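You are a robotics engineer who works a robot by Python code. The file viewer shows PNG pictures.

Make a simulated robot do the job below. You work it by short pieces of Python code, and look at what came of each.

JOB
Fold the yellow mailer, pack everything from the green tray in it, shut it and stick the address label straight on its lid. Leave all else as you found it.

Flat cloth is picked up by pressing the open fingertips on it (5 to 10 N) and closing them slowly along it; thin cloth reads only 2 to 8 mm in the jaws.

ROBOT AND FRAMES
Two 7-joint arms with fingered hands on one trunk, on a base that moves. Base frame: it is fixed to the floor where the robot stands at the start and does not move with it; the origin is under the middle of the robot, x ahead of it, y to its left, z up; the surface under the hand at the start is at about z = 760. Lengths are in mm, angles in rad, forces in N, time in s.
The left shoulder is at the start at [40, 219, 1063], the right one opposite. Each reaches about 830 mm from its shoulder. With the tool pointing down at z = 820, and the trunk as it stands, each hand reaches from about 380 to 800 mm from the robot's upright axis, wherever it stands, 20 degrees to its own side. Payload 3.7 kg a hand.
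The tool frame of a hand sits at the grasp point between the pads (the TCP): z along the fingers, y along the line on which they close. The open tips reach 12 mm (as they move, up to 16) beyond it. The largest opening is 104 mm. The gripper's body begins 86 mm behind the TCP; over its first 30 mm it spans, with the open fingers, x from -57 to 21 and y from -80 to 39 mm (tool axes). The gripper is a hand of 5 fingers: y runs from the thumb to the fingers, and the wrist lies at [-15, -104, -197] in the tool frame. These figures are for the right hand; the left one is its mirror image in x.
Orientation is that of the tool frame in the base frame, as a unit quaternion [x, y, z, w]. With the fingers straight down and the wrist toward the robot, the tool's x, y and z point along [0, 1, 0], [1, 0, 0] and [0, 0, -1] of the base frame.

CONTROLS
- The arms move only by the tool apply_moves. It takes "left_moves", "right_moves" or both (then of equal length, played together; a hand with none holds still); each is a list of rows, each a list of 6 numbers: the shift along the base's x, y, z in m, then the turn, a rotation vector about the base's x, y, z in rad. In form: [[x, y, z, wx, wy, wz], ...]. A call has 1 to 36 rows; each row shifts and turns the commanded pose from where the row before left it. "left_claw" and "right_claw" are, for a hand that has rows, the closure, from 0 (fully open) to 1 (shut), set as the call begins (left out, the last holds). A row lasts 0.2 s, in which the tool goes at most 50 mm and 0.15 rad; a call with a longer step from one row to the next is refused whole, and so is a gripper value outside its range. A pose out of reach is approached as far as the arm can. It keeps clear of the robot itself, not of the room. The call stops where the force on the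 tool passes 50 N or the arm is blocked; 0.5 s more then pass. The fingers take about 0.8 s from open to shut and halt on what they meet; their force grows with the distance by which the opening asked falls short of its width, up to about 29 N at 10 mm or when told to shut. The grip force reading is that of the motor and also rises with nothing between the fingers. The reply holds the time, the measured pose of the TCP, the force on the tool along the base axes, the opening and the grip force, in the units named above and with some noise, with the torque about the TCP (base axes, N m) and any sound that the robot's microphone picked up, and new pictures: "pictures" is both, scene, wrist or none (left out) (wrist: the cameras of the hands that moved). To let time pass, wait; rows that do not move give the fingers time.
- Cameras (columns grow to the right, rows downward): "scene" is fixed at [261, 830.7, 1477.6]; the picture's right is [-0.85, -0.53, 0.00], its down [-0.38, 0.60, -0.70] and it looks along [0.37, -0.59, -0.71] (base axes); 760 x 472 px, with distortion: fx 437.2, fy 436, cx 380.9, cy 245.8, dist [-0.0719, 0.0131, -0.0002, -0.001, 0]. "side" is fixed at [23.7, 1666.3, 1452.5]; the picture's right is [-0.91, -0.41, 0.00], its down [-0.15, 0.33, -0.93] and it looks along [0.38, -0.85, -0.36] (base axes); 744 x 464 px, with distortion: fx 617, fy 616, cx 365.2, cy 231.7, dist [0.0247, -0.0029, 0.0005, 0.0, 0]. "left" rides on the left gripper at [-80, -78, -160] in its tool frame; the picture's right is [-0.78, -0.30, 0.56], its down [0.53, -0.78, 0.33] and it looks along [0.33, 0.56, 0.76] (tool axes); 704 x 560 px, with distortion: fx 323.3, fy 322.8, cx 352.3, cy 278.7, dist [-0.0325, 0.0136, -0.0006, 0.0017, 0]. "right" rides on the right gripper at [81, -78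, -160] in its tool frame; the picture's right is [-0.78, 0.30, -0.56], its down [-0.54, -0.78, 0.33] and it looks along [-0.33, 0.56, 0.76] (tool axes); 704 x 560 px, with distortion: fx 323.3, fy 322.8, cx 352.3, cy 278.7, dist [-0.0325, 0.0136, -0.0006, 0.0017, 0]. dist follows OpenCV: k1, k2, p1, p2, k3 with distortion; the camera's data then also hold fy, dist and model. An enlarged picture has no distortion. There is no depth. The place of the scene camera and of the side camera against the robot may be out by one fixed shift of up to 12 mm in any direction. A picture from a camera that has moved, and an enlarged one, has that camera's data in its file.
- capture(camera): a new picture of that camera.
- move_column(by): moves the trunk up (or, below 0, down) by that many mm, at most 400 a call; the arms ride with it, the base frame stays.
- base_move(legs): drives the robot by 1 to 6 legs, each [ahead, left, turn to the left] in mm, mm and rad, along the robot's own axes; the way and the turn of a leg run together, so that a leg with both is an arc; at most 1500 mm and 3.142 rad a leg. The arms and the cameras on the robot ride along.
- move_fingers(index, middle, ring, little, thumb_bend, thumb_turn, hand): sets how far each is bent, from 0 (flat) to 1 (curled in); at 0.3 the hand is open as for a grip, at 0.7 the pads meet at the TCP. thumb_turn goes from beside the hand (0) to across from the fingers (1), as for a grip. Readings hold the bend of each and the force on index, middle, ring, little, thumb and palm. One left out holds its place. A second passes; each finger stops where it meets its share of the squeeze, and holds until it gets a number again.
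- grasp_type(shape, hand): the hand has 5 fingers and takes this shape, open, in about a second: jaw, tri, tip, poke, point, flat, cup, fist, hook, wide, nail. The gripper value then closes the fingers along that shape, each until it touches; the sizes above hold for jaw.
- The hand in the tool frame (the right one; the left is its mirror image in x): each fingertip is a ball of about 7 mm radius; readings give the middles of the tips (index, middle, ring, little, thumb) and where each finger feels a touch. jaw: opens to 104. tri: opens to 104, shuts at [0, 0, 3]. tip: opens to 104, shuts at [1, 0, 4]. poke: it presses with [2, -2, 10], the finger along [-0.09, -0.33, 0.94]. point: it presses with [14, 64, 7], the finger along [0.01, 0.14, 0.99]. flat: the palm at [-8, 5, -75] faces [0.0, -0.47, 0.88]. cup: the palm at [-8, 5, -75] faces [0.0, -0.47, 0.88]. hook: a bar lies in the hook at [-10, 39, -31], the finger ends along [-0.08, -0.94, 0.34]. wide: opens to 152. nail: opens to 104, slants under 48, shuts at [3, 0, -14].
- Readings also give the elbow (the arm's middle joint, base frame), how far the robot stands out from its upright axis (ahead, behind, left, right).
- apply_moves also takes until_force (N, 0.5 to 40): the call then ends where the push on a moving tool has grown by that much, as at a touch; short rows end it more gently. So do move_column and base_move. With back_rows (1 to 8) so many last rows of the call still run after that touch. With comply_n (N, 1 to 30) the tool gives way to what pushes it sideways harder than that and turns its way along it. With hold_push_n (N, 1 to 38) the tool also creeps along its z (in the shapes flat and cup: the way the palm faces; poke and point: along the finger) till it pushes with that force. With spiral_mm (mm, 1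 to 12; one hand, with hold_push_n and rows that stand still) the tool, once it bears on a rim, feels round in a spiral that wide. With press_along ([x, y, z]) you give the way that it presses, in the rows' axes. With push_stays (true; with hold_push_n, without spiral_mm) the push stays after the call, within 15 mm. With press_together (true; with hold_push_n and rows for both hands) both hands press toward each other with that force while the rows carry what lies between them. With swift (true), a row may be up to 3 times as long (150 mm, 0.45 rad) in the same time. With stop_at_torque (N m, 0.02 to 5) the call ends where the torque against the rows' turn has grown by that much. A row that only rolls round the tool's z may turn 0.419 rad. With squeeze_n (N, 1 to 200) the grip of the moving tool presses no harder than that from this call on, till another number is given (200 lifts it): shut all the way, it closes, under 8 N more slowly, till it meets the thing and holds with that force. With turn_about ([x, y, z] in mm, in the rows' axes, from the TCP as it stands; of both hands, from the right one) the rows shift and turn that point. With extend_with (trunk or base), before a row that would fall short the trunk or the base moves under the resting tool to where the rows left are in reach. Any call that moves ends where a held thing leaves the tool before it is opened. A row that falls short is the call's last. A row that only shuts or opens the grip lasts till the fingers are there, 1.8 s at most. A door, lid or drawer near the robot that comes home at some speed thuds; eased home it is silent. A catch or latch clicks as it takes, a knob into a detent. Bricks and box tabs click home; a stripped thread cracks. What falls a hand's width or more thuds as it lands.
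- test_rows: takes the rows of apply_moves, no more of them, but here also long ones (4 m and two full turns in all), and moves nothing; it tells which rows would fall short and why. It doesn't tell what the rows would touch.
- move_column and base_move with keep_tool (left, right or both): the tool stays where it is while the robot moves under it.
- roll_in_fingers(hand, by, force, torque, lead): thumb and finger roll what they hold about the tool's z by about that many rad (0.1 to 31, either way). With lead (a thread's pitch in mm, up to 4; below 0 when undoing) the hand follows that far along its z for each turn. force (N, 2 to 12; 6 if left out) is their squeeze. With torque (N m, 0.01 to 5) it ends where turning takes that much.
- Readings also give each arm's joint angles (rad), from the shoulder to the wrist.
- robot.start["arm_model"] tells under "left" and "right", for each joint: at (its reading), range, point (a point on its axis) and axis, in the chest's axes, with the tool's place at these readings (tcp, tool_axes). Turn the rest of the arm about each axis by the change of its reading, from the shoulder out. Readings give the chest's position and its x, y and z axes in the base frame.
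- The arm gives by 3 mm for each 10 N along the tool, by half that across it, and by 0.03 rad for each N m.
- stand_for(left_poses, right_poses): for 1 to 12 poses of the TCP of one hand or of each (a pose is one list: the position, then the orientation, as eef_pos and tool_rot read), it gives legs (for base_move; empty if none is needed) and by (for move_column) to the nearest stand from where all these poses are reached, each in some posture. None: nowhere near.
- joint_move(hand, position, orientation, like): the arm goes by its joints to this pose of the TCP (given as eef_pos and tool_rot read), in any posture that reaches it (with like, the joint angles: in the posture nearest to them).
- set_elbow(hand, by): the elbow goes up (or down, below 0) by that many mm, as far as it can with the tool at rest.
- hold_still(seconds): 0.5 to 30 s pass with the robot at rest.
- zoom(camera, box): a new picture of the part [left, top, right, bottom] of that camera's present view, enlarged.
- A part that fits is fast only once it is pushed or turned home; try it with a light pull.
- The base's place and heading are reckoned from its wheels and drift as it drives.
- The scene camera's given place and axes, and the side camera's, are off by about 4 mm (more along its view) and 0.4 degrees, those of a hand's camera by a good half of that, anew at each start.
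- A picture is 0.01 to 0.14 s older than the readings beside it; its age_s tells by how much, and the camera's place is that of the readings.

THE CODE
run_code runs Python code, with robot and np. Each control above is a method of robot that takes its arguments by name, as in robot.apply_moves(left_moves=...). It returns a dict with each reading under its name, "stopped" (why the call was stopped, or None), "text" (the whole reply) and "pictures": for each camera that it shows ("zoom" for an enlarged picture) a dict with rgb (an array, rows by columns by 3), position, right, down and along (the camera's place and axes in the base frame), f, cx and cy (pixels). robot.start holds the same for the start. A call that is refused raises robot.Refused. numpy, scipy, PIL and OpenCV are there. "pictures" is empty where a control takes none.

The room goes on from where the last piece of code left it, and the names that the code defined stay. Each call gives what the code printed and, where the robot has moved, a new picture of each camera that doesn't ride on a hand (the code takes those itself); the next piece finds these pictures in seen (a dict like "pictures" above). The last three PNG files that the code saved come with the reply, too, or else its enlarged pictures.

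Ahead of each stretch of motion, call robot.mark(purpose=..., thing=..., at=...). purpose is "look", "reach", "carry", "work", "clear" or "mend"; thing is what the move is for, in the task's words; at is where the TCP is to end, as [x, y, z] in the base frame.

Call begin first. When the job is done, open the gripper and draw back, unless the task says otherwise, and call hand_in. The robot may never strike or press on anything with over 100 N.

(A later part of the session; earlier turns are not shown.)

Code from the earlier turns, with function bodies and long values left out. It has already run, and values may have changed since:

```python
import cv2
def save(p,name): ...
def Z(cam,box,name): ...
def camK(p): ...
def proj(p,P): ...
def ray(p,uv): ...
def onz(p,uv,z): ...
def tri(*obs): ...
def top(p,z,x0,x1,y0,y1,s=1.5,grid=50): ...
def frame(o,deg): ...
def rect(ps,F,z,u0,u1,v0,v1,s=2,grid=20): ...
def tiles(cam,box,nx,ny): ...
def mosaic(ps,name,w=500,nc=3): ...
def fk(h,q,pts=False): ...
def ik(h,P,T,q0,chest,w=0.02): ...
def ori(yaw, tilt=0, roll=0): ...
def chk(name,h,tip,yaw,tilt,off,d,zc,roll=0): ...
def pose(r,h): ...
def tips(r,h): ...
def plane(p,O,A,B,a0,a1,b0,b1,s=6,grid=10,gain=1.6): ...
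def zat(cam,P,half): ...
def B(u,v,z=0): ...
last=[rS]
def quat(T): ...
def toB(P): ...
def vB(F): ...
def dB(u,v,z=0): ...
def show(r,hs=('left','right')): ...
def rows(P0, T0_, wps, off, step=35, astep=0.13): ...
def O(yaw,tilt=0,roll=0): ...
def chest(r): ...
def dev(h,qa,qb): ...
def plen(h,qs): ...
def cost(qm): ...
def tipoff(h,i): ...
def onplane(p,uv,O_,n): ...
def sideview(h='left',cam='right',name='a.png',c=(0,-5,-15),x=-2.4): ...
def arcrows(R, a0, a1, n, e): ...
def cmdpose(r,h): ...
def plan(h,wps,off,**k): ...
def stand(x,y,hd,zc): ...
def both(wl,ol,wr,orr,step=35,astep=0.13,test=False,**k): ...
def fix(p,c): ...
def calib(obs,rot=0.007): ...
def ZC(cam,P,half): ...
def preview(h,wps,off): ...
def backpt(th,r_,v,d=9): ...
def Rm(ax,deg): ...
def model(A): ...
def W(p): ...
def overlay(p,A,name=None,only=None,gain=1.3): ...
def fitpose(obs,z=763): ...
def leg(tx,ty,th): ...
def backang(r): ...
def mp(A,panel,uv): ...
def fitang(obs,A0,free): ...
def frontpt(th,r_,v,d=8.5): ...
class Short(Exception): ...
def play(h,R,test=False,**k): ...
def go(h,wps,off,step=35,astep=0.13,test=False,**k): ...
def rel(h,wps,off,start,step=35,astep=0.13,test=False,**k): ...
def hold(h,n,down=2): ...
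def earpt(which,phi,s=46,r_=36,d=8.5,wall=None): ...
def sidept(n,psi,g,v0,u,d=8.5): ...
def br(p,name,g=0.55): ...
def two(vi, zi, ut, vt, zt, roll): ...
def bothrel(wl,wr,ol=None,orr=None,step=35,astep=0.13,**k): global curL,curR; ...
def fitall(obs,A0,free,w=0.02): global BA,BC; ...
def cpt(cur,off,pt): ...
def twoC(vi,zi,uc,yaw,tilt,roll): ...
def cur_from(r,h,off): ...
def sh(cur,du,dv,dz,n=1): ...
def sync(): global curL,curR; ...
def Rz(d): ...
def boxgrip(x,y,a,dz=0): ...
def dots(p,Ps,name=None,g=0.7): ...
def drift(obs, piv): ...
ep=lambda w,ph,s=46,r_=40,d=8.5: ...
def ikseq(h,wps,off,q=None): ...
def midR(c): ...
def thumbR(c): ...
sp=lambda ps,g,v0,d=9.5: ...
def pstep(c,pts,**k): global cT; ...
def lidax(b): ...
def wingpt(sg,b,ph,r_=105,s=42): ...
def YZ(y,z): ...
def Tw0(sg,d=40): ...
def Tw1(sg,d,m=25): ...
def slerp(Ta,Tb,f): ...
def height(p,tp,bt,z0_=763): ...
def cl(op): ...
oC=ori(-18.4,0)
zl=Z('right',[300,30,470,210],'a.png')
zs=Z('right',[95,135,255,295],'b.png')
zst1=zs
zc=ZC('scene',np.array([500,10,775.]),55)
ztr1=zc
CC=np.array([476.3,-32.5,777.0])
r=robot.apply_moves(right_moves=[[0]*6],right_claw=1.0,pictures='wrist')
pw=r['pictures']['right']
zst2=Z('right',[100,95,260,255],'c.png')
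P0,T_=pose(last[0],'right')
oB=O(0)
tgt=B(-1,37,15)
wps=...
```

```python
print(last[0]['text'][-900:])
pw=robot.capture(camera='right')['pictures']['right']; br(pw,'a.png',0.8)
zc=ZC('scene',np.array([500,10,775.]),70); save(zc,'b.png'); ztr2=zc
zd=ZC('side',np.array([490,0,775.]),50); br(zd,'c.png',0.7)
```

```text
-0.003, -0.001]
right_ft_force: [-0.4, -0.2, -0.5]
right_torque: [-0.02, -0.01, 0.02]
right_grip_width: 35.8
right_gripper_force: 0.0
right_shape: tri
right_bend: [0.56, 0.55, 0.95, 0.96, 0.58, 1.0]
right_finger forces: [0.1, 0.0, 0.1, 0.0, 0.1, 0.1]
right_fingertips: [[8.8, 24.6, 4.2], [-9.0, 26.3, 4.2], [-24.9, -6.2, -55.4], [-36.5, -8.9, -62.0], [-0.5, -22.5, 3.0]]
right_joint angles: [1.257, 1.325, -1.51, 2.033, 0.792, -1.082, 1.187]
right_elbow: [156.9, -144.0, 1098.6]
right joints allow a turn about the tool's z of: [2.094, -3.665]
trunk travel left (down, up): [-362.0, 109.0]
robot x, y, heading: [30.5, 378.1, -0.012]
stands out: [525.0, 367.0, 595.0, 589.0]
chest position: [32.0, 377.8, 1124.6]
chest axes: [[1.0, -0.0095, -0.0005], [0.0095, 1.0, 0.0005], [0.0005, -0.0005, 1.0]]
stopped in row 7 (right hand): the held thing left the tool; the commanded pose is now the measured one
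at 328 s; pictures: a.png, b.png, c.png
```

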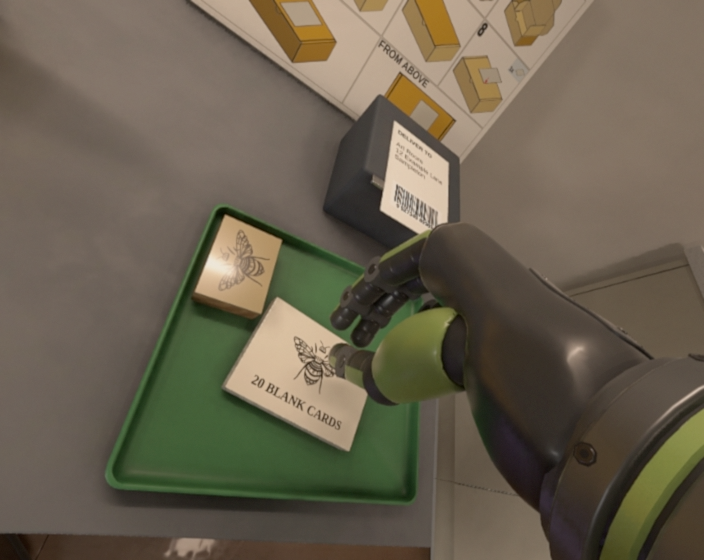

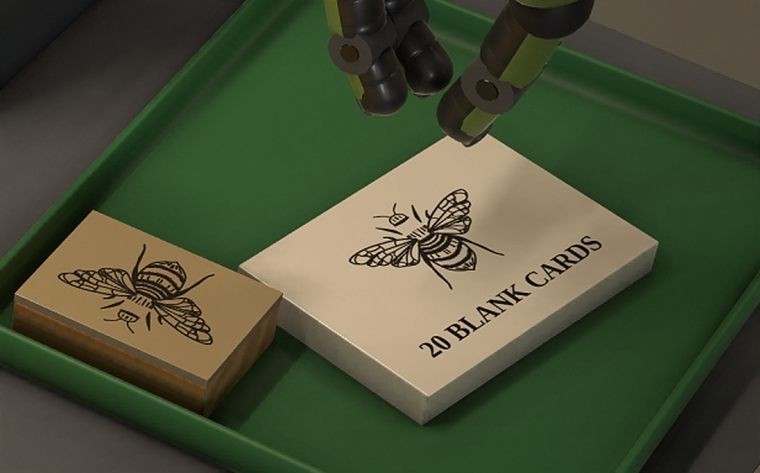

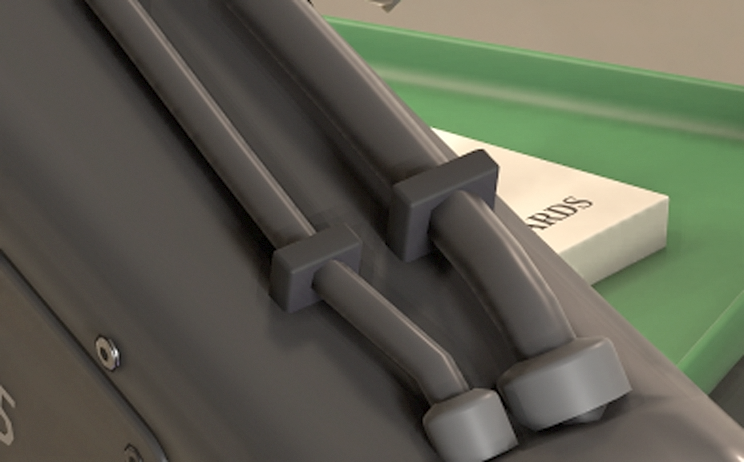

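```python
zk=Z('right',[205,285,385,460],'a.png')
cs=[(239,264),(428,397),(657,242)]; 
for px,pw_ in zip(cs,[(277,298),(223,387),(349,449)]): print(onz(ztr2,px,774).round(1),onz(pw,pw_,774).round(1),tri((ztr2,px),(pw,pw_)))
print(height(ztr2,(428,397),(423,425),763))
```

```text
[535.5  39.9 774. ] [531.3  39.3 774. ] (array([534.25090895,  38.34641489, 771.81083955]), [1.9, 1.9])
[465.4  63.2 774. ] [461.9  63.1 774. ] (array([463.54221594,  63.62613843, 774.64174825]), [1.7, 1.7])
[434.4 -35.8 774. ] [431.7 -37.1 774. ] (array([432.99680883, -35.30046079, 775.3896338 ]), [1.4, 1.4])
(np.float64(774.0), np.float64(1.6))
at 328 s; pictures: a.png
```

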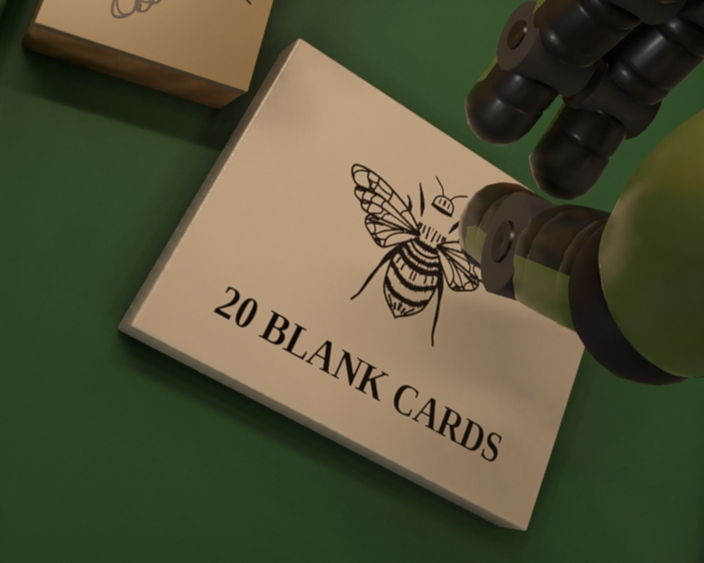

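```python
c3=[onz(zk,px,774) for px in [(301,39),(132,330),(527,529)]]; print(np.round(c3,1))
cen=(c3[0]+c3[2])/2; e2=c3[1]-c3[2]; yaw=np.degrees(np.arctan2(e2[1],e2[0]))-90; print(cen,yaw)
CC=np.array([cen[0]+1,cen[1]+0.5,773.0]); oC=ori(yaw,-0.7)
robot.mark(purpose='mend',thing='cards, slipped back into the green tray',at=[float(x) for x in CC])
r=robot.apply_moves(right_moves=plan('right',[(CC+[3,3,38],oC,2),(CC+[0,0,22],oC,1),(CC+[0,0,10],oC,1),(CC+[0,0,4],oC,1)],np.zeros(3)),right_claw=0.14); show(r,('right',))
r=robot.apply_moves(right_moves=[[0,0,-0.002,0,0,0]]*4,until_force=3); show(r,('right',)); print(r['right_grip_width'])
```

```text
[[532.1  38.8 774. ]
 [461.4  61.4 774. ]
 [430.6 -37.6 774. ]]
[4.81368879e+02 6.21493579e-01 7.74000000e+02] -17.28611556373221
t 329.3 stopped: None
  right tcpB [-123.9 -381.3   16.2] F(uvz) [ 0.4 -0.2 -0.2] ff [0.0, 0.0, 0.0, 0.0, 0.1, 0.0] q [ 1.11  1.31 -1.56  1.96  0.63 -0.96  1.31] elb [ 156. -144. 1080.]
     tipsB [[-72.4, -388.1, 11.1], [-77.5, -405.4, 11.5], [-138.3, -401.9, 71.2], [-143.1, -413.3, 78.4], [-174.4, -365.9, 13.8]]
  # right joints allow a turn about the tool's z of: [2.094, -0.524]
t 330.5 stopped: stopped in row 3 (right hand): the force on the tool changed by as much as was asked; the commanded pose now lies on the row's line, as far along as the tool got
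  right tcpB [-124.  -380.8   15.8] F(uvz) [0.7 0.3 1.4] ff [0.0, 0.8, 0.0, 0.0, 0.1, 0.0] q [ 1.11  1.31 -1.56  1.96  0.62 -0.96  1.31] elb [ 157. -143. 1077.]
     tipsB [[-72.5, -387.6, 10.7], [-77.6, -404.9, 11.2], [-138.3, -401.3, 70.9], [-143.1, -412.6, 78.1], [-174.5, -365.4, 13.4]]
  # right joints allow a turn about the tool's z of: [2.094, -0.524]
  # stopped in row 3 (right hand): the force on the tool changed by as much as was asked; the commanded pose now lies on the row's line, as far along as the tool got
89.3
at 330 s; pictures: scene, side
```

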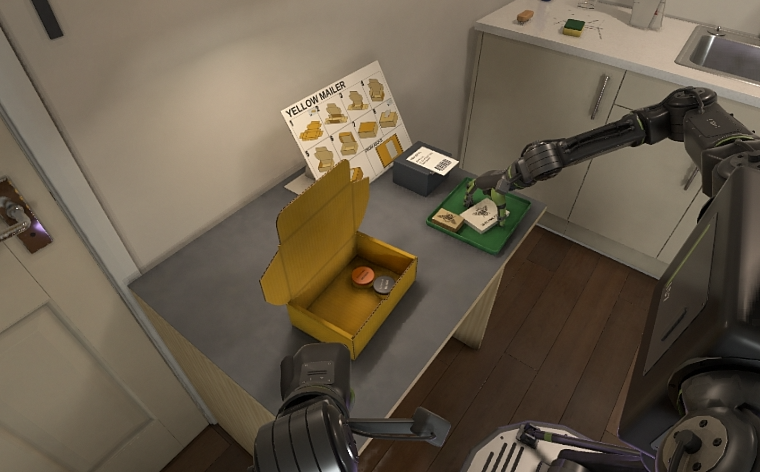

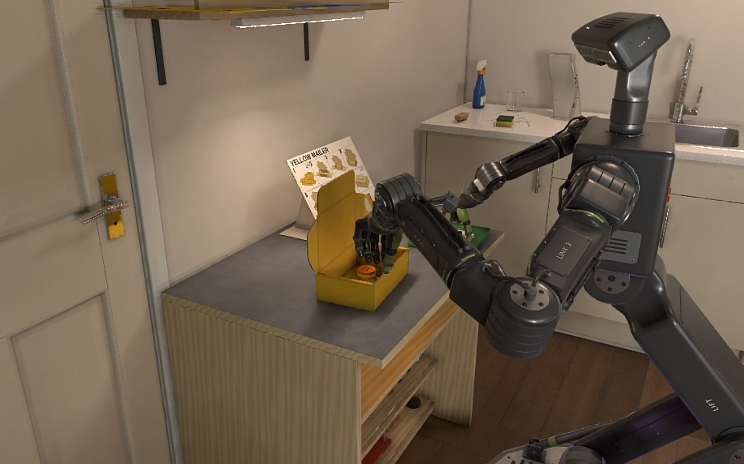

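```python
P0,T_=pose(last[0],'right'); oC=ori(yaw,1.0)
R=rows(P0,T_,[(P0+[0,0,-1.2],oC,2)],np.zeros(3))+[[0]*6]*2
r=robot.apply_moves(right_moves=R,hold_push_n=3); show(r,('right',))
r=robot.apply_moves(right_moves=[[0]*6]*7,right_claw=1.0,squeeze_n=8,hold_push_n=3,pictures='wrist'); show(r,('right',)); print(r['right_grip_width'],r.get('right_touch'),r['right_fingertips'])
k0=Z('right',[215,225,395,405],'a.png')
```

```text
t 331.7 stopped: None
  right tcpB [-125.6 -380.    15.9] F(uvz) [-0.3 -0.4  3.4] ff [0.1, 2.4, 0.1, 0.0, 0.5, 0.0] q [ 1.09  1.32 -1.56  1.97  0.58 -0.94  1.34] elb [ 155. -146. 1079.]
     tipsB [[-74.0, -386.7, 12.2], [-79.0, -403.9, 12.5], [-141.4, -400.5, 70.6], [-146.3, -411.8, 77.6], [-176.1, -364.7, 12.1]]
  # right joints allow a turn about the tool's z of: [2.094, -0.524]
t 333.6 stopped: None
  right tcpB [-125.6 -379.7   16.3] F(uvz) [-1.8  0.2  3.1] ff [4.6, 4.5, 0.1, 0.1, 9.9, 0.0] q [ 1.1   1.32 -1.56  1.97  0.59 -0.94  1.33] elb [ 155. -146. 1079.]
     tipsB [[-83.4, -384.0, 13.0], [-88.9, -401.3, 12.1], [-139.9, -401.4, 77.0], [-144.8, -410.8, 82.6], [-167.7, -365.4, 12.7]]
  # right joints allow a turn about the tool's z of: [2.094, -0.524]
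69.0 [[8.3, 36.5, 4.6], [-9.7, 38.4, 6.9], None, None, [0.9, -40.0, 4.5]] [[8.7, 41.5, 3.8], [-9.5, 41.5, 4.6], [-24.9, -6.4, -60.8], [-35.3, -8.1, -66.5], [0.9, -44.5, 3.1]]
at 334 s; pictures: scene, side, a.png
```

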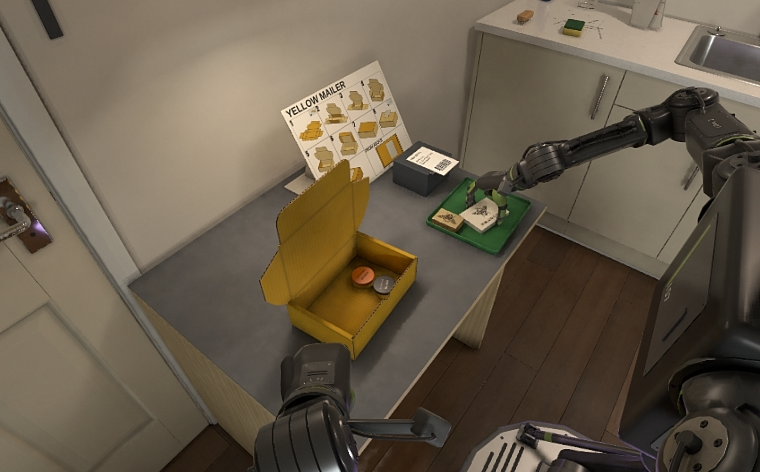

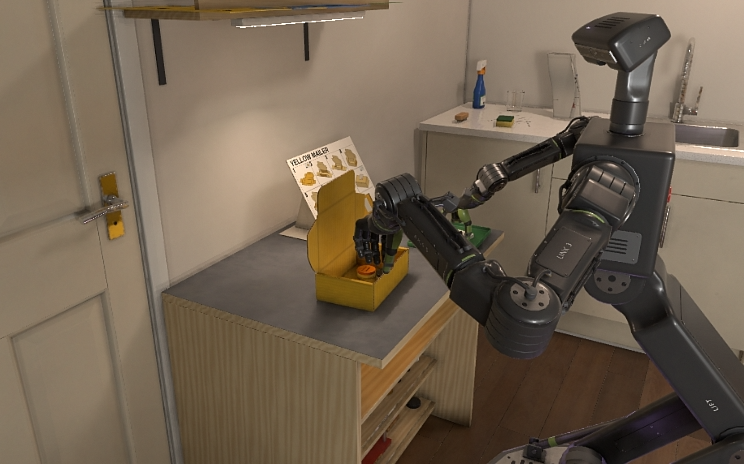

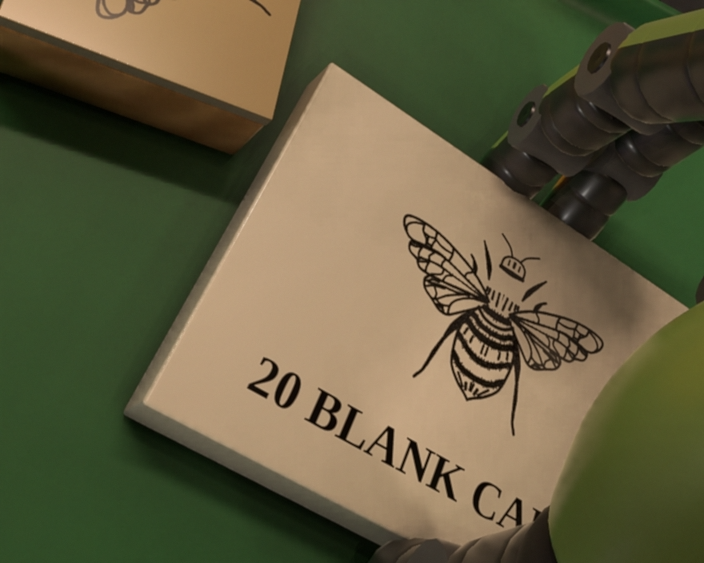

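```python
robot.mark(purpose='carry',thing='cards from the green tray',at=[float(x) for x in B(-1,37,15)])
r=robot.apply_moves(right_moves=[[0,0,0.003,0,0,0],[0,0,0.004,0,0,0],[0,0,0.004,0,0,0]]); show(r,('right',)); print(r['right_grip_width'],r.get('right_touch'),r['right_fingertips'])
k1=Z('right',[215,225,395,405],'a.png')
```

```text
t 334.7 stopped: None
  right tcpB [-125.2 -379.8   24.8] F(uvz) [-0.4  0.5 -1.2] ff [4.7, 2.9, 0.1, 0.0, 7.8, 0.1] q [ 1.11  1.33 -1.54  1.99  0.61 -0.96  1.32] elb [ 152. -146. 1086.]
     tipsB [[-83.0, -384.1, 21.5], [-88.5, -401.4, 20.6], [-136.8, -402.2, 90.5], [-142.9, -413.3, 95.5], [-165.8, -367.6, 21.6]]
  # right joints allow a turn about the tool's z of: [2.094, -0.524]
69.0 [[8.4, 35.7, 3.8], [-9.2, 35.5, 3.9], None, None, [0.0, -38.6, 3.5]] [[8.7, 41.5, 3.8], [-9.5, 41.5, 4.6], [-24.6, -3.6, -65.9], [-37.0, -6.0, -70.9], [-0.7, -42.4, 2.7]]
at 335 s; pictures: scene, side, a.png
```

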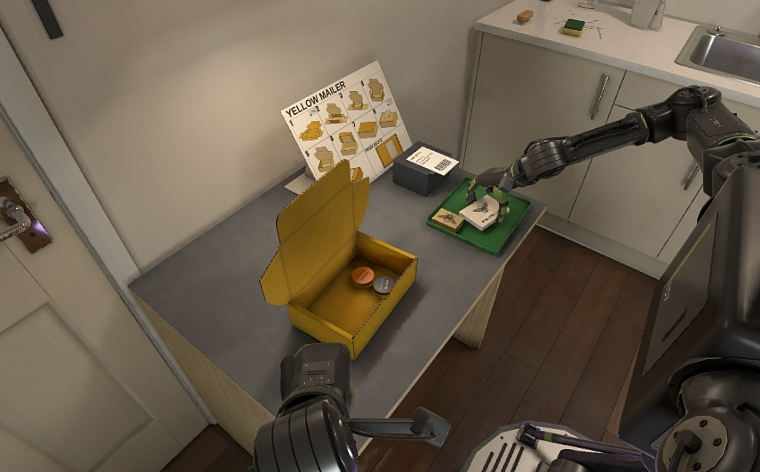

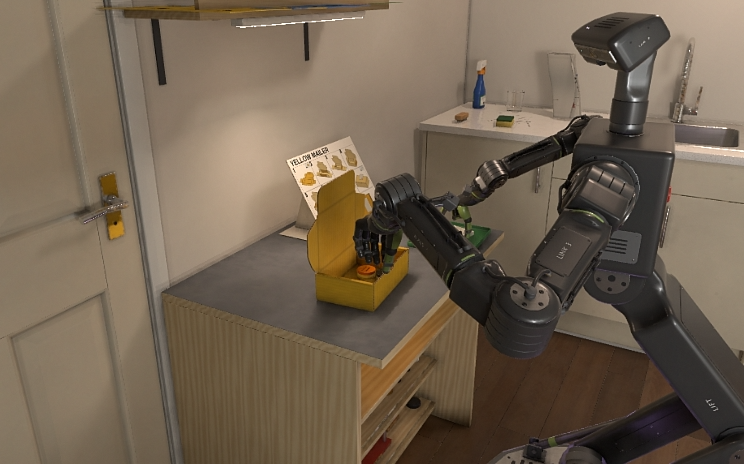

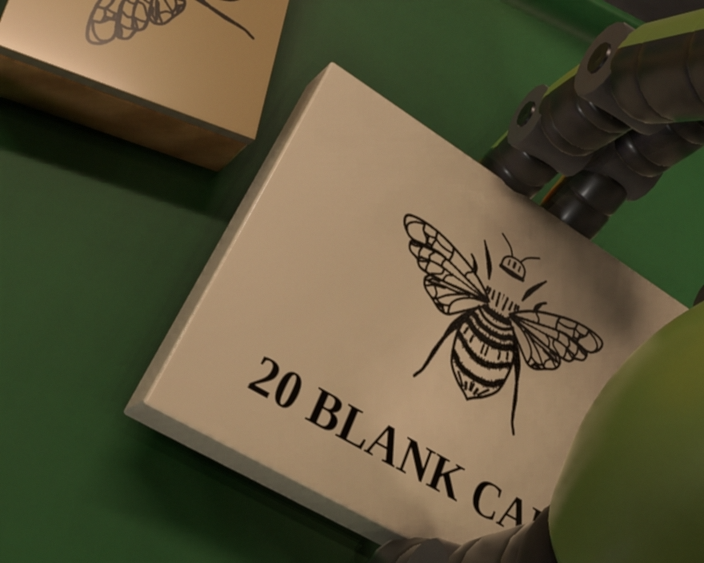

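```python
P0,T_=pose(last[0],'right')
r=go('right',[(P0+[0,0,6],oC,1),(P0+[0,2,16],oC,1),(P0+[1,8,28],oC,1),(P0+[2,18,38],oC,1),(P0+[3,24,42],oC,1)],np.zeros(3)); print(r['right_grip_width'],r.get('right_touch'),r['right_fingertips'])
k2=Z('right',[215,225,395,405],'a.png')
def shiftpx(a,b,box):
    g=lambda p:cv2.cvtColor(np.asarray(p['rgb']).astype(np.uint8),cv2.COLOR_RGB2GRAY).astype(np.float32)[box[1]:box[3],box[0]:box[2]]
    return np.round(cv2.phaseCorrelate(g(a),g(b))[0],2)
for k in (k1,k2): print(shiftpx(k0,k,(390,200,560,440)),shiftpx(k0,k,(235,345,400,470)))
```

```text
t 336.6 stopped: None
  right tcpB [-122.9 -355.2   66.8] F(uvz) [-0.2  0.  -1.5] ff [4.8, 2.9, 0.0, 0.1, 7.8, 0.1] q [ 1.17  1.32 -1.48  2.08  0.68 -1.1   1.3 ] elb [ 160. -141. 1089.]
     tipsB [[-80.6, -359.5, 64.0], [-86.1, -376.8, 63.1], [-135.2, -377.3, 132.5], [-140.7, -388.7, 135.8], [-163.4, -343.1, 63.1]]
  # right joints allow a turn about the tool's z of: [1.92, -3.84]
69.0 [[8.1, 36.0, 4.4], [-9.3, 35.7, 3.7], None, None, [-0.4, -38.0, 3.4]] [[8.7, 41.5, 3.8], [-9.5, 41.5, 4.6], [-24.6, -3.6, -65.9], [-37.1, -5.3, -69.3], [-0.7, -42.4, 2.7]]
[ 0.16 -0.53] [ 0.6  -0.11]
[ 0.12 -0.54] [ 0.59 -0.12]
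at 337 s; pictures: scene, side, a.png
```

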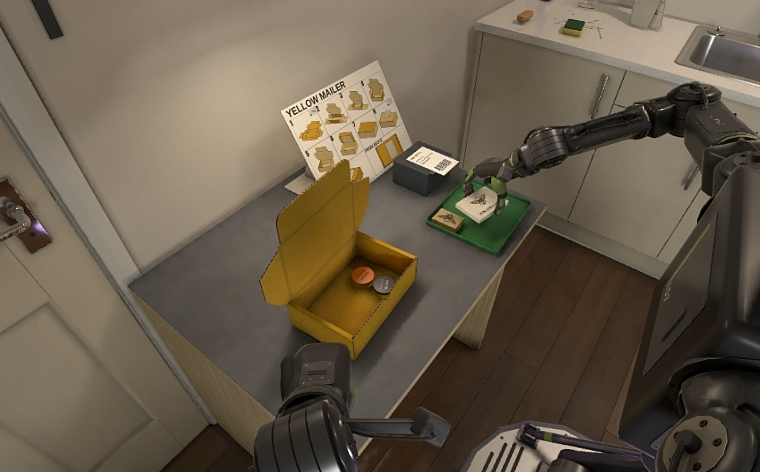

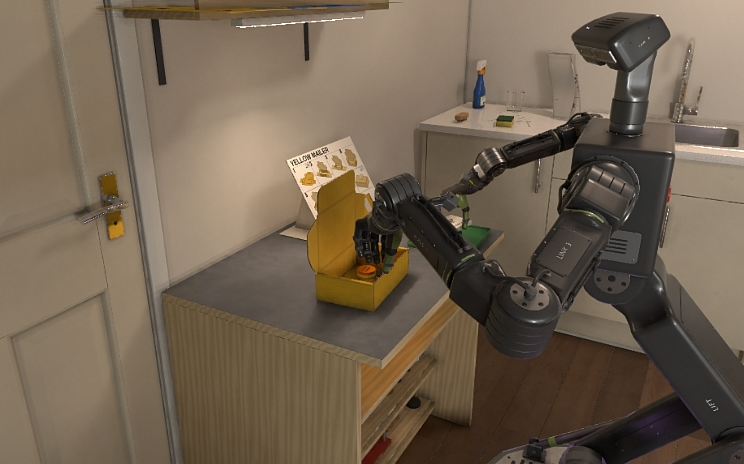

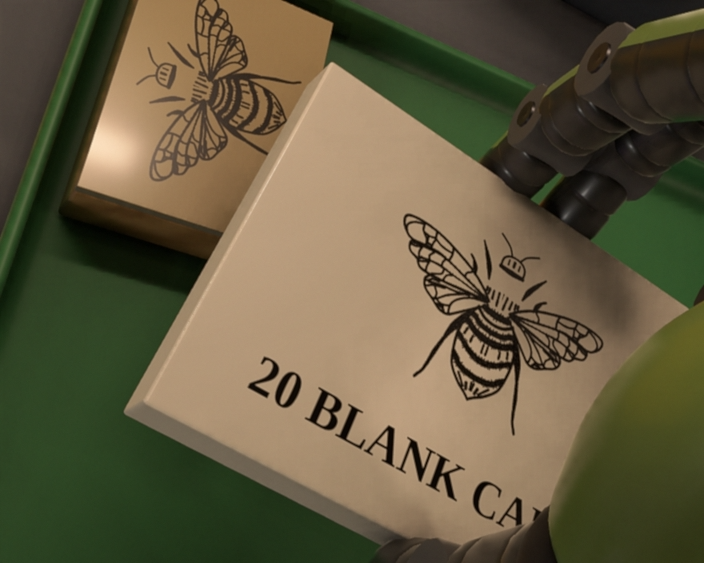

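```python
P0,T_=pose(last[0],'right'); oB=O(0,1.0)
wps=[(P0+[2,8,4],oC,1),(P0+[6,24,11],slerp(oC,oB,0.05),1),(P0+[20,80,26],slerp(oC,oB,0.3)),(B(-62,-190,98),slerp(oC,oB,0.75)),(B(-22,-70,99),oB),(B(-8,5,96),oB),(B(-4,28,86),oB),(B(-2,36,68),oB),(B(-1,37,48),oB),(B(-1,37,32),oB),(B(-1,37,23),oB),(B(-1,37,20),oB)]
r=go('right',wps,np.zeros(3),step=24,pictures='wrist'); br(r['pictures']['right'],'a.png',0.7)
print(r['right_grip_width'])
r=robot.apply_moves(right_moves=[[0,0,-0.002,0,0,0]]*4,until_force=3); show(r,('right',))
```

```text
t 342.9 stopped: None
  right tcpB [ 0.1 36.1 20.4] F(uvz) [ 0.5  0.9 -0.8] ff [4.9, 3.0, 0.1, 0.1, 8.0, 0.0] q [ 1.23  0.12 -1.57  1.29  0.61 -1.23  1.33] elb [ 368.  142. 1020.]
     tipsB [[41.2, 43.3, 17.5], [41.6, 26.6, 16.5], [-4.6, 11.8, 86.3], [-6.4, -0.6, 89.8], [-42.3, 35.5, 17.0]]
  # right joints allow a turn about the tool's z of: [1.047, -1.745]
68.4
t 344.4 stopped: stopped in row 4 (right hand): the force on the tool changed by as much as was asked; the commanded pose now lies on the row's line, as far along as the tool got
  right tcpB [-0.7 36.7 14. ] F(uvz) [0.2 0.1 0.5] ff [4.4, 3.4, 0.0, 0.1, 9.0, 0.0] q [ 1.22  0.11 -1.57  1.28  0.6  -1.23  1.33] elb [ 367.  140. 1016.]
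     tipsB [[40.4, 43.8, 11.0], [40.8, 27.1, 10.0], [-5.2, 12.3, 80.0], [-7.0, -0.1, 83.4], [-44.5, 35.5, 9.8]]
  # right joints allow a turn about the tool's z of: [1.047, -1.745]
  # stopped in row 4 (right hand): the force on the tool changed by as much as was asked; the commanded pose now lies on the row's line, as far along as the tool got
at 344 s; pictures: scene, side, a.png
```

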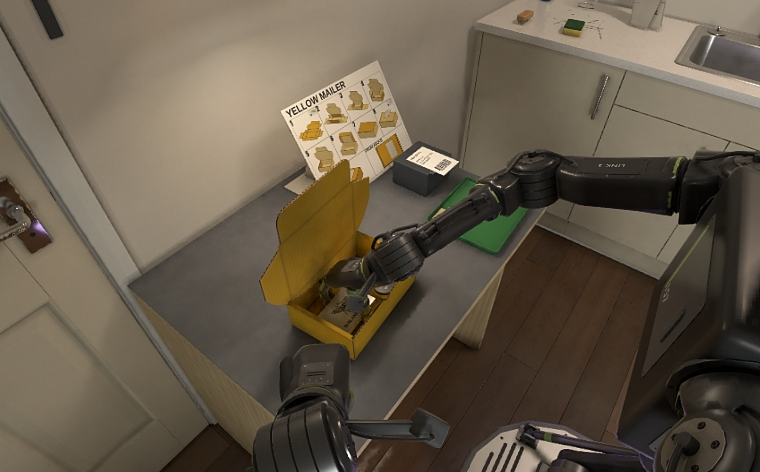

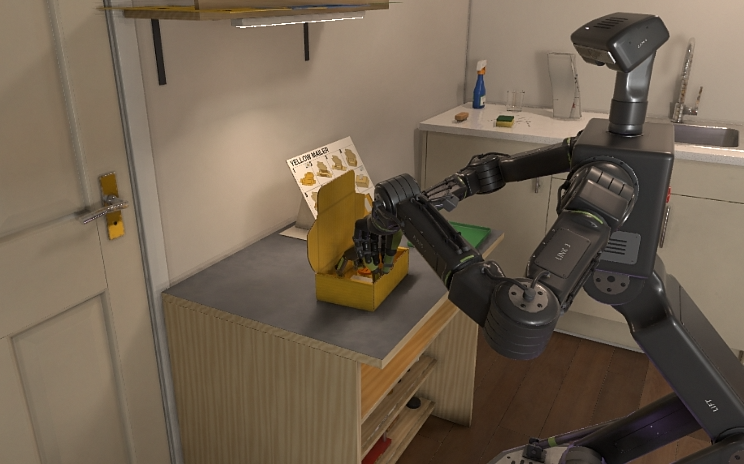

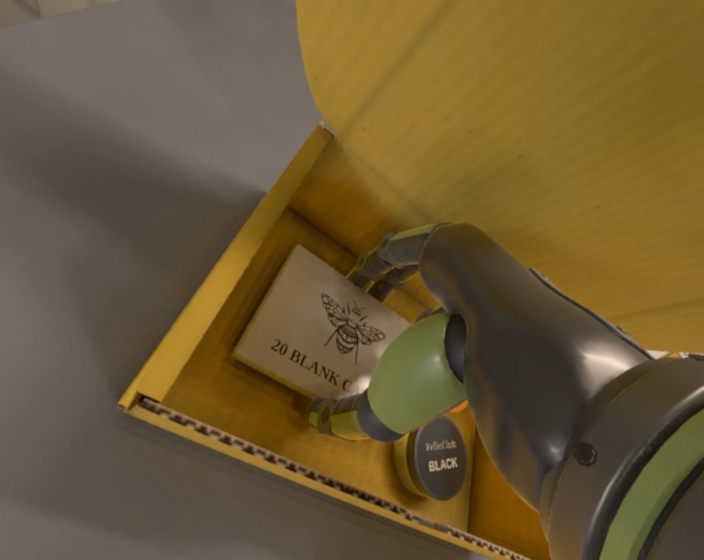

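```python
for a_,b_ in zip([(285,85),(540,197),(447,475),(139,379)],[(294,34),(590,184),(488,492),(119,360)]): print(tri((zst1,a_),(zst2,b_)), onz(zst2,b_,781).round(1))
robot.mark(purpose='clear',thing='cards in the box',at=[float(x) for x in B(-10,10,100)])
r=robot.apply_moves(right_moves=[[0]*6],right_claw=0.23); show(r,('right',)); print(r['right_grip_width'])
oS=ori(-3.4,1.0); S0=np.array([541.5,73.5,789.5])
robot.mark(purpose='reach',thing='stamp in the green tray',at=[float(x) for x in S0])
wps=[(B(-1,37,30),oB,2),(B(-3,36,62),oB),(B(-6,22,90),oB),(B(-14,-30,100),oB),(B(-45,-180,98),oS),(S0+[3,40,52],oS),(S0+[0,8,32],oS),(S0+[0,0,18],oS)]
r=go('right',wps,np.zeros(3),pictures='wrist'); pw=r['pictures']['right']; print(r['right_grip_width'])
zst3=Z('right',[270,230,430,390],'a.png')
```

```text
(array([577.28657485,  93.31052409, 783.45739894]), [0.1, 0.1]) [579.7  93.8 781. ]
(array([573.16309968,  48.56006183, 785.34162721]), [0.3, 0.3]) [577.4  48.2 781. ]
(array([510.50679242,  52.48043956, 787.15930198]), [0.4, 0.4]) [514.   52.2 781. ]
(array([514.64892668,  96.86161909, 783.7511712 ]), [0.0, 0.0]) [516.2  97.4 781. ]
t 345.7 stopped: None
  right tcpB [-2.1 35.5 14.8] F(uvz) [-0.1  0.6 -0.3] ff [0.1, 0.0, 0.0, 0.0, 0.0, 0.0] q [ 1.22  0.12 -1.57  1.29  0.6  -1.23  1.33] elb [ 369.  139. 1016.]
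     tipsB [[45.3, 44.8, 11.4], [44.3, 26.2, 11.1], [-10.9, 10.1, 73.9], [-11.6, -0.0, 80.1], [-50.1, 35.8, 10.9]]
  # right joints allow a turn about the tool's z of: [1.047, -1.745]
79.0
t 349.6 stopped: None
  right tcpB [ -64.2 -307.1   46.8] F(uvz) [0.2 0.9 0.5] ff [0.1, 0.0, 0.0, 0.0, 0.1, 0.0] q [ 1.18  1.12 -1.48  1.87  0.75 -0.96  1.05] elb [ 215. -121. 1067.]
     tipsB [[-16.2, -300.9, 43.7], [-18.4, -319.4, 43.2], [-73.5, -331.2, 101.8], [-76.5, -342.1, 107.9], [-112.0, -303.6, 42.7]]
  # right joints allow a turn about the tool's z of: [2.443, -3.316]
79.0
at 350 s; pictures: scene, side, a.png
```

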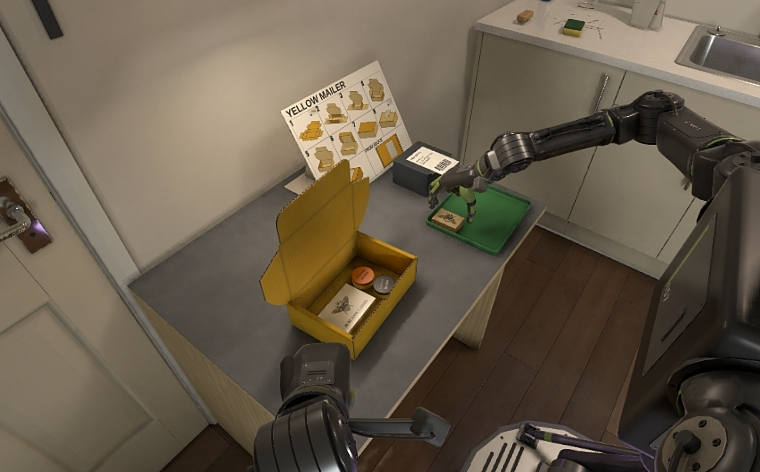

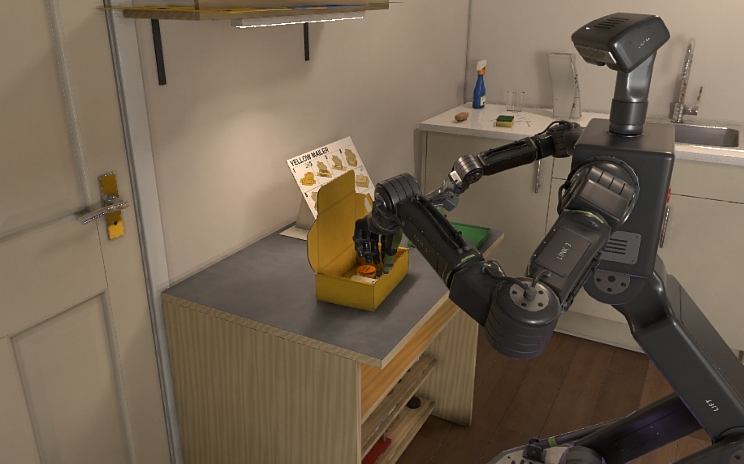

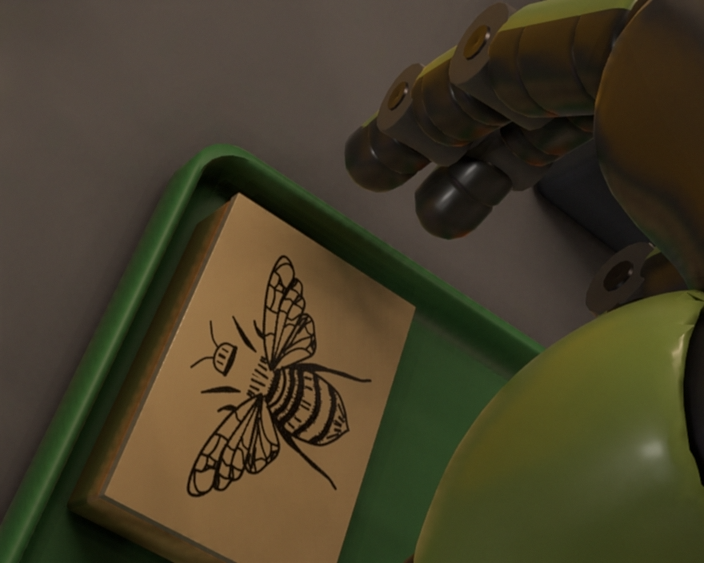

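```python
for a_,b_ in zip([(285,85),(540,197),(139,379)],[(239,194),(416,307),(105,495)]): print(tri((zst1,a_),(zst3,b_)))
for a_,b_ in zip([(294,34),(590,184),(119,360)],[(239,194),(416,307),(105,495)]): print(tri((zst2,a_),(zst3,b_)))
for z in (776,779): print('rim',z,[onz(zst3,p,z).round(1).tolist() for p in [(400,258),(400,272),(500,322),(490,332)]],[onz(zst2,p,z).round(1).tolist() for p in [(600,160),(595,172)]])
print(tips(last[0],'right').round(1))
```

```text
(array([579.30834666,  93.40504976, 781.51729264]), [0.4, 0.4])
(array([576.8593951 ,  47.68488923, 781.45032248]), [0.7, 0.7])
(array([515.8023408 ,  97.06706737, 781.69877838]), [0.2, 0.2])
(array([579.3267757 ,  93.52415014, 781.77717589]), [0.3, 0.3])
(array([576.72282919,  48.14669095, 782.24686007]), [0.4, 0.4])
(array([515.8289687 ,  97.14296291, 781.95769925]), [0.2, 0.2])
rim 776 [[589.8, 51.0, 776.0], [586.7, 50.1, 776.0], [588.7, 21.3, 776.0], [585.0, 23.4, 776.0]] [[588.6, 46.8, 776.0], [585.4, 47.2, 776.0]]
rim 779 [[587.8, 52.7, 779.0], [584.7, 51.8, 779.0], [586.7, 23.4, 779.0], [583.1, 25.6, 779.0]] [[585.5, 47.2, 779.0], [582.4, 47.6, 779.0]]
[[591.4  81.1 803.7]
 [589.4  62.6 803.2]
 [534.4  50.3 861.8]
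 [531.4  39.4 867.9]
 [495.7  77.6 802.7]]
at 350 s; pictures: none, as the robot has not moved
```

```python
P0,T_=pose(last[0],'right')
x0_=P0[0]-2; y0_=72.8
wps=[(np.array([x0_,y0_,795.]),oS,1),(np.array([x0_,y0_,789.]),oS,1),(np.array([x0_-6,y0_+0.3,788.5]),oS,1),(np.array([x0_-11,y0_+0.6,787.5]),oS,1),(np.array([x0_-14,y0_+0.8,783.]),oS,1),(np.array([x0_-15,y0_+0.9,778.]),oS,1)]
r=go('right',wps,np.zeros(3),until_force=6,pictures='wrist'); print(tips(r,'right').round(1),r.get('right_touch'))
zst4=Z('right',[250,220,430,440],'a.png')
```

```text
t 352.1 stopped: None
  right tcpB [ -80.1 -308.4   17.5] F(uvz) [ 0.7 -1.4 -0.4] ff [0.1, 0.0, 0.1, 0.0, 0.0, 0.0] q [ 1.1   1.13 -1.49  1.88  0.66 -0.92  1.12] elb [ 204. -120. 1057.]
     tipsB [[-32.1, -302.2, 14.4], [-34.3, -320.6, 14.0], [-89.5, -332.4, 72.5], [-92.5, -343.3, 78.6], [-127.9, -304.9, 13.3]]
  # right joints allow a turn about the tool's z of: [2.269, -0.524]
[[575.5  79.7 774.4]
 [573.5  61.2 774. ]
 [518.4  49.  832.5]
 [515.5  38.1 838.6]
 [479.8  76.2 773.3]] None
at 352 s; pictures: scene, side, a.png
```

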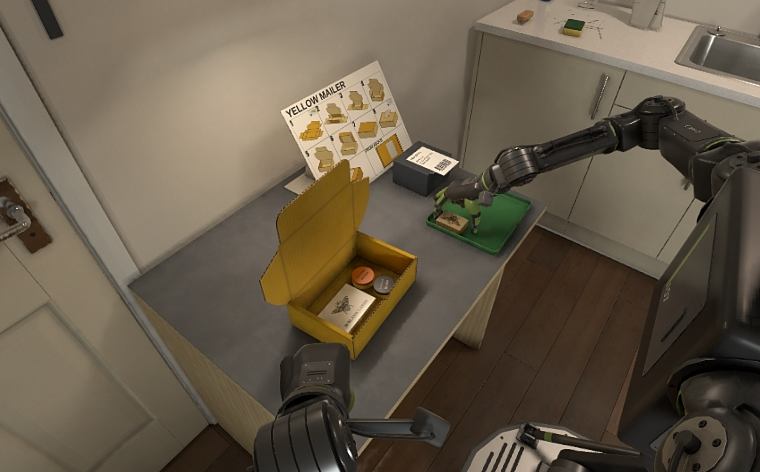

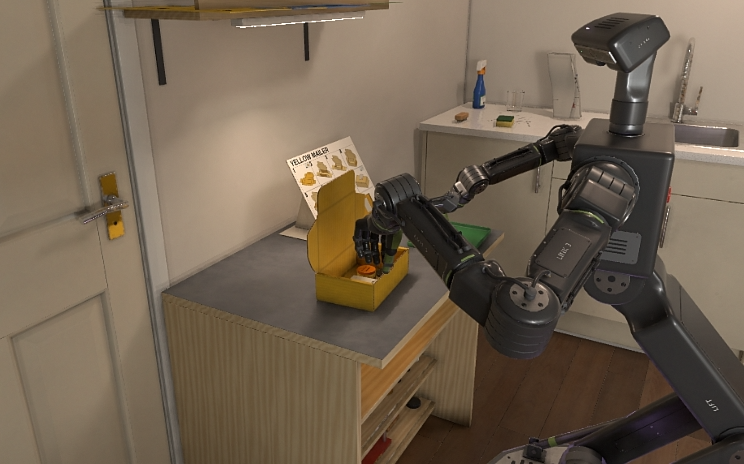

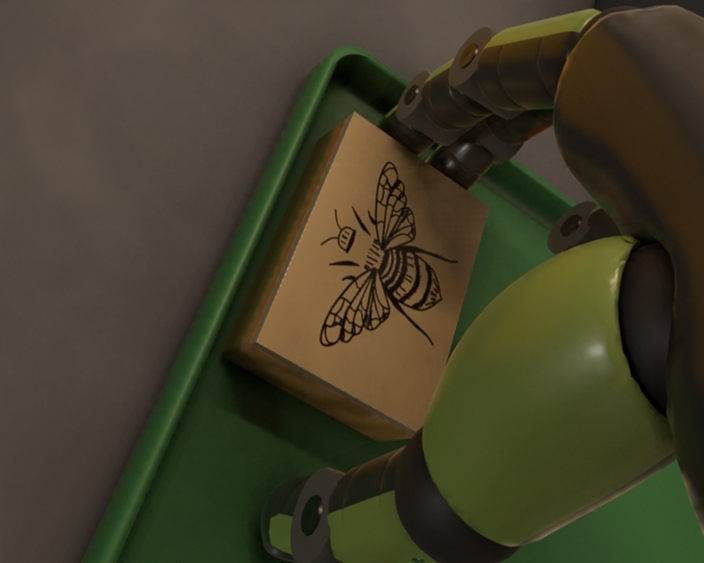

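```python
r=robot.apply_moves(right_moves=[[0]*6]*2,right_claw=1.0,squeeze_n=8); show(r,('right',)); print(r['right_grip_width'],r.get('right_touch'))
if r['right_gripper_force']<5:
    r=robot.apply_moves(right_moves=[[0]*6]*3); show(r,('right',)); print(r['right_grip_width'],r.get('right_touch'))
assert 54<r['right_grip_width']<66
robot.mark(purpose='carry',thing='stamp from the green tray',at=[float(x) for x in B(-1,37,27)])
P0,T_=pose(last[0],'right')
wps=[(P0+[0,0,5],oS,1),(P0+[0,0,16],oS,1),(P0+[1,6,34],oS,1),(P0+[8,45,64],oS),(B(-50,-180,98),oB),(B(-22,-70,99),oB),(B(-8,5,96),oB),(B(-4,28,86),oB),(B(-2,36,68),oB),(B(-1,37,48),oB),(B(-1,37,36),oB),(B(-1,37,32),oB)]
r=go('right',wps,np.zeros(3),step=28,pictures='wrist'); br(r['pictures']['right'],'a.png',0.7)
print(r['right_grip_width'])
r=robot.apply_moves(right_moves=[[0,0,-0.002,0,0,0]]*4,until_force=3); show(r,('right',))
```

```text
t 353.8 stopped: None
  right tcpB [ -80.1 -308.6   17.5] F(uvz) [ 0.6  0.5 -0.8] ff [4.1, 4.0, 0.0, 0.0, 8.2, 0.1] q [ 1.1   1.13 -1.49  1.88  0.66 -0.92  1.12] elb [ 204. -120. 1057.]
     tipsB [[-42.6, -303.2, 14.3], [-42.8, -319.3, 14.2], [-89.6, -333.2, 77.8], [-92.6, -343.7, 83.7], [-116.6, -306.3, 14.3]]
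  # right joints allow a turn about the tool's z of: [2.269, -0.524]
59.0 [[7.9, 31.9, 4.0], [-8.4, 32.0, 4.2], None, None, [-0.5, -32.3, 2.6]]
t 359.5 stopped: None
  right tcpB [-1.1 39.3 33.1] F(uvz) [ 0.2 -0.4 -0.8] ff [3.9, 4.0, 0.0, 0.0, 8.0, 0.0] q [ 1.24  0.12 -1.54  1.31  0.61 -1.26  1.32] elb [ 367.  139. 1022.]
     tipsB [[36.0, 46.9, 29.6], [35.5, 30.6, 29.9], [-7.5, 15.0, 97.7], [-7.2, 2.4, 103.5], [-37.7, 39.3, 30.2]]
  # right joints allow a turn about the tool's z of: [1.047, -1.745]
59.3
t 360.9 stopped: stopped in row 4 (right hand): the force on the tool changed by as much as was asked; the commanded pose now lies on the row's line, as far along as the tool got
  right tcpB [-1.3 36.7 28.6] F(uvz) [0.8 0.2 1.9] ff [4.0, 4.2, 0.1, 0.0, 8.0, 0.0] q [ 1.23  0.12 -1.54  1.3   0.61 -1.26  1.32] elb [ 370.  142. 1019.]
     tipsB [[35.8, 44.3, 25.1], [35.2, 28.0, 25.4], [-7.7, 12.4, 93.2], [-7.5, -0.2, 99.0], [-37.9, 36.7, 25.7]]
  # right joints allow a turn about the tool's z of: [1.047, -1.745]
  # stopped in row 4 (right hand): the force on the tool changed by as much as was asked; the commanded pose now lies on the row's line, as far along as the tool got
at 361 s; pictures: scene, side, a.png
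```

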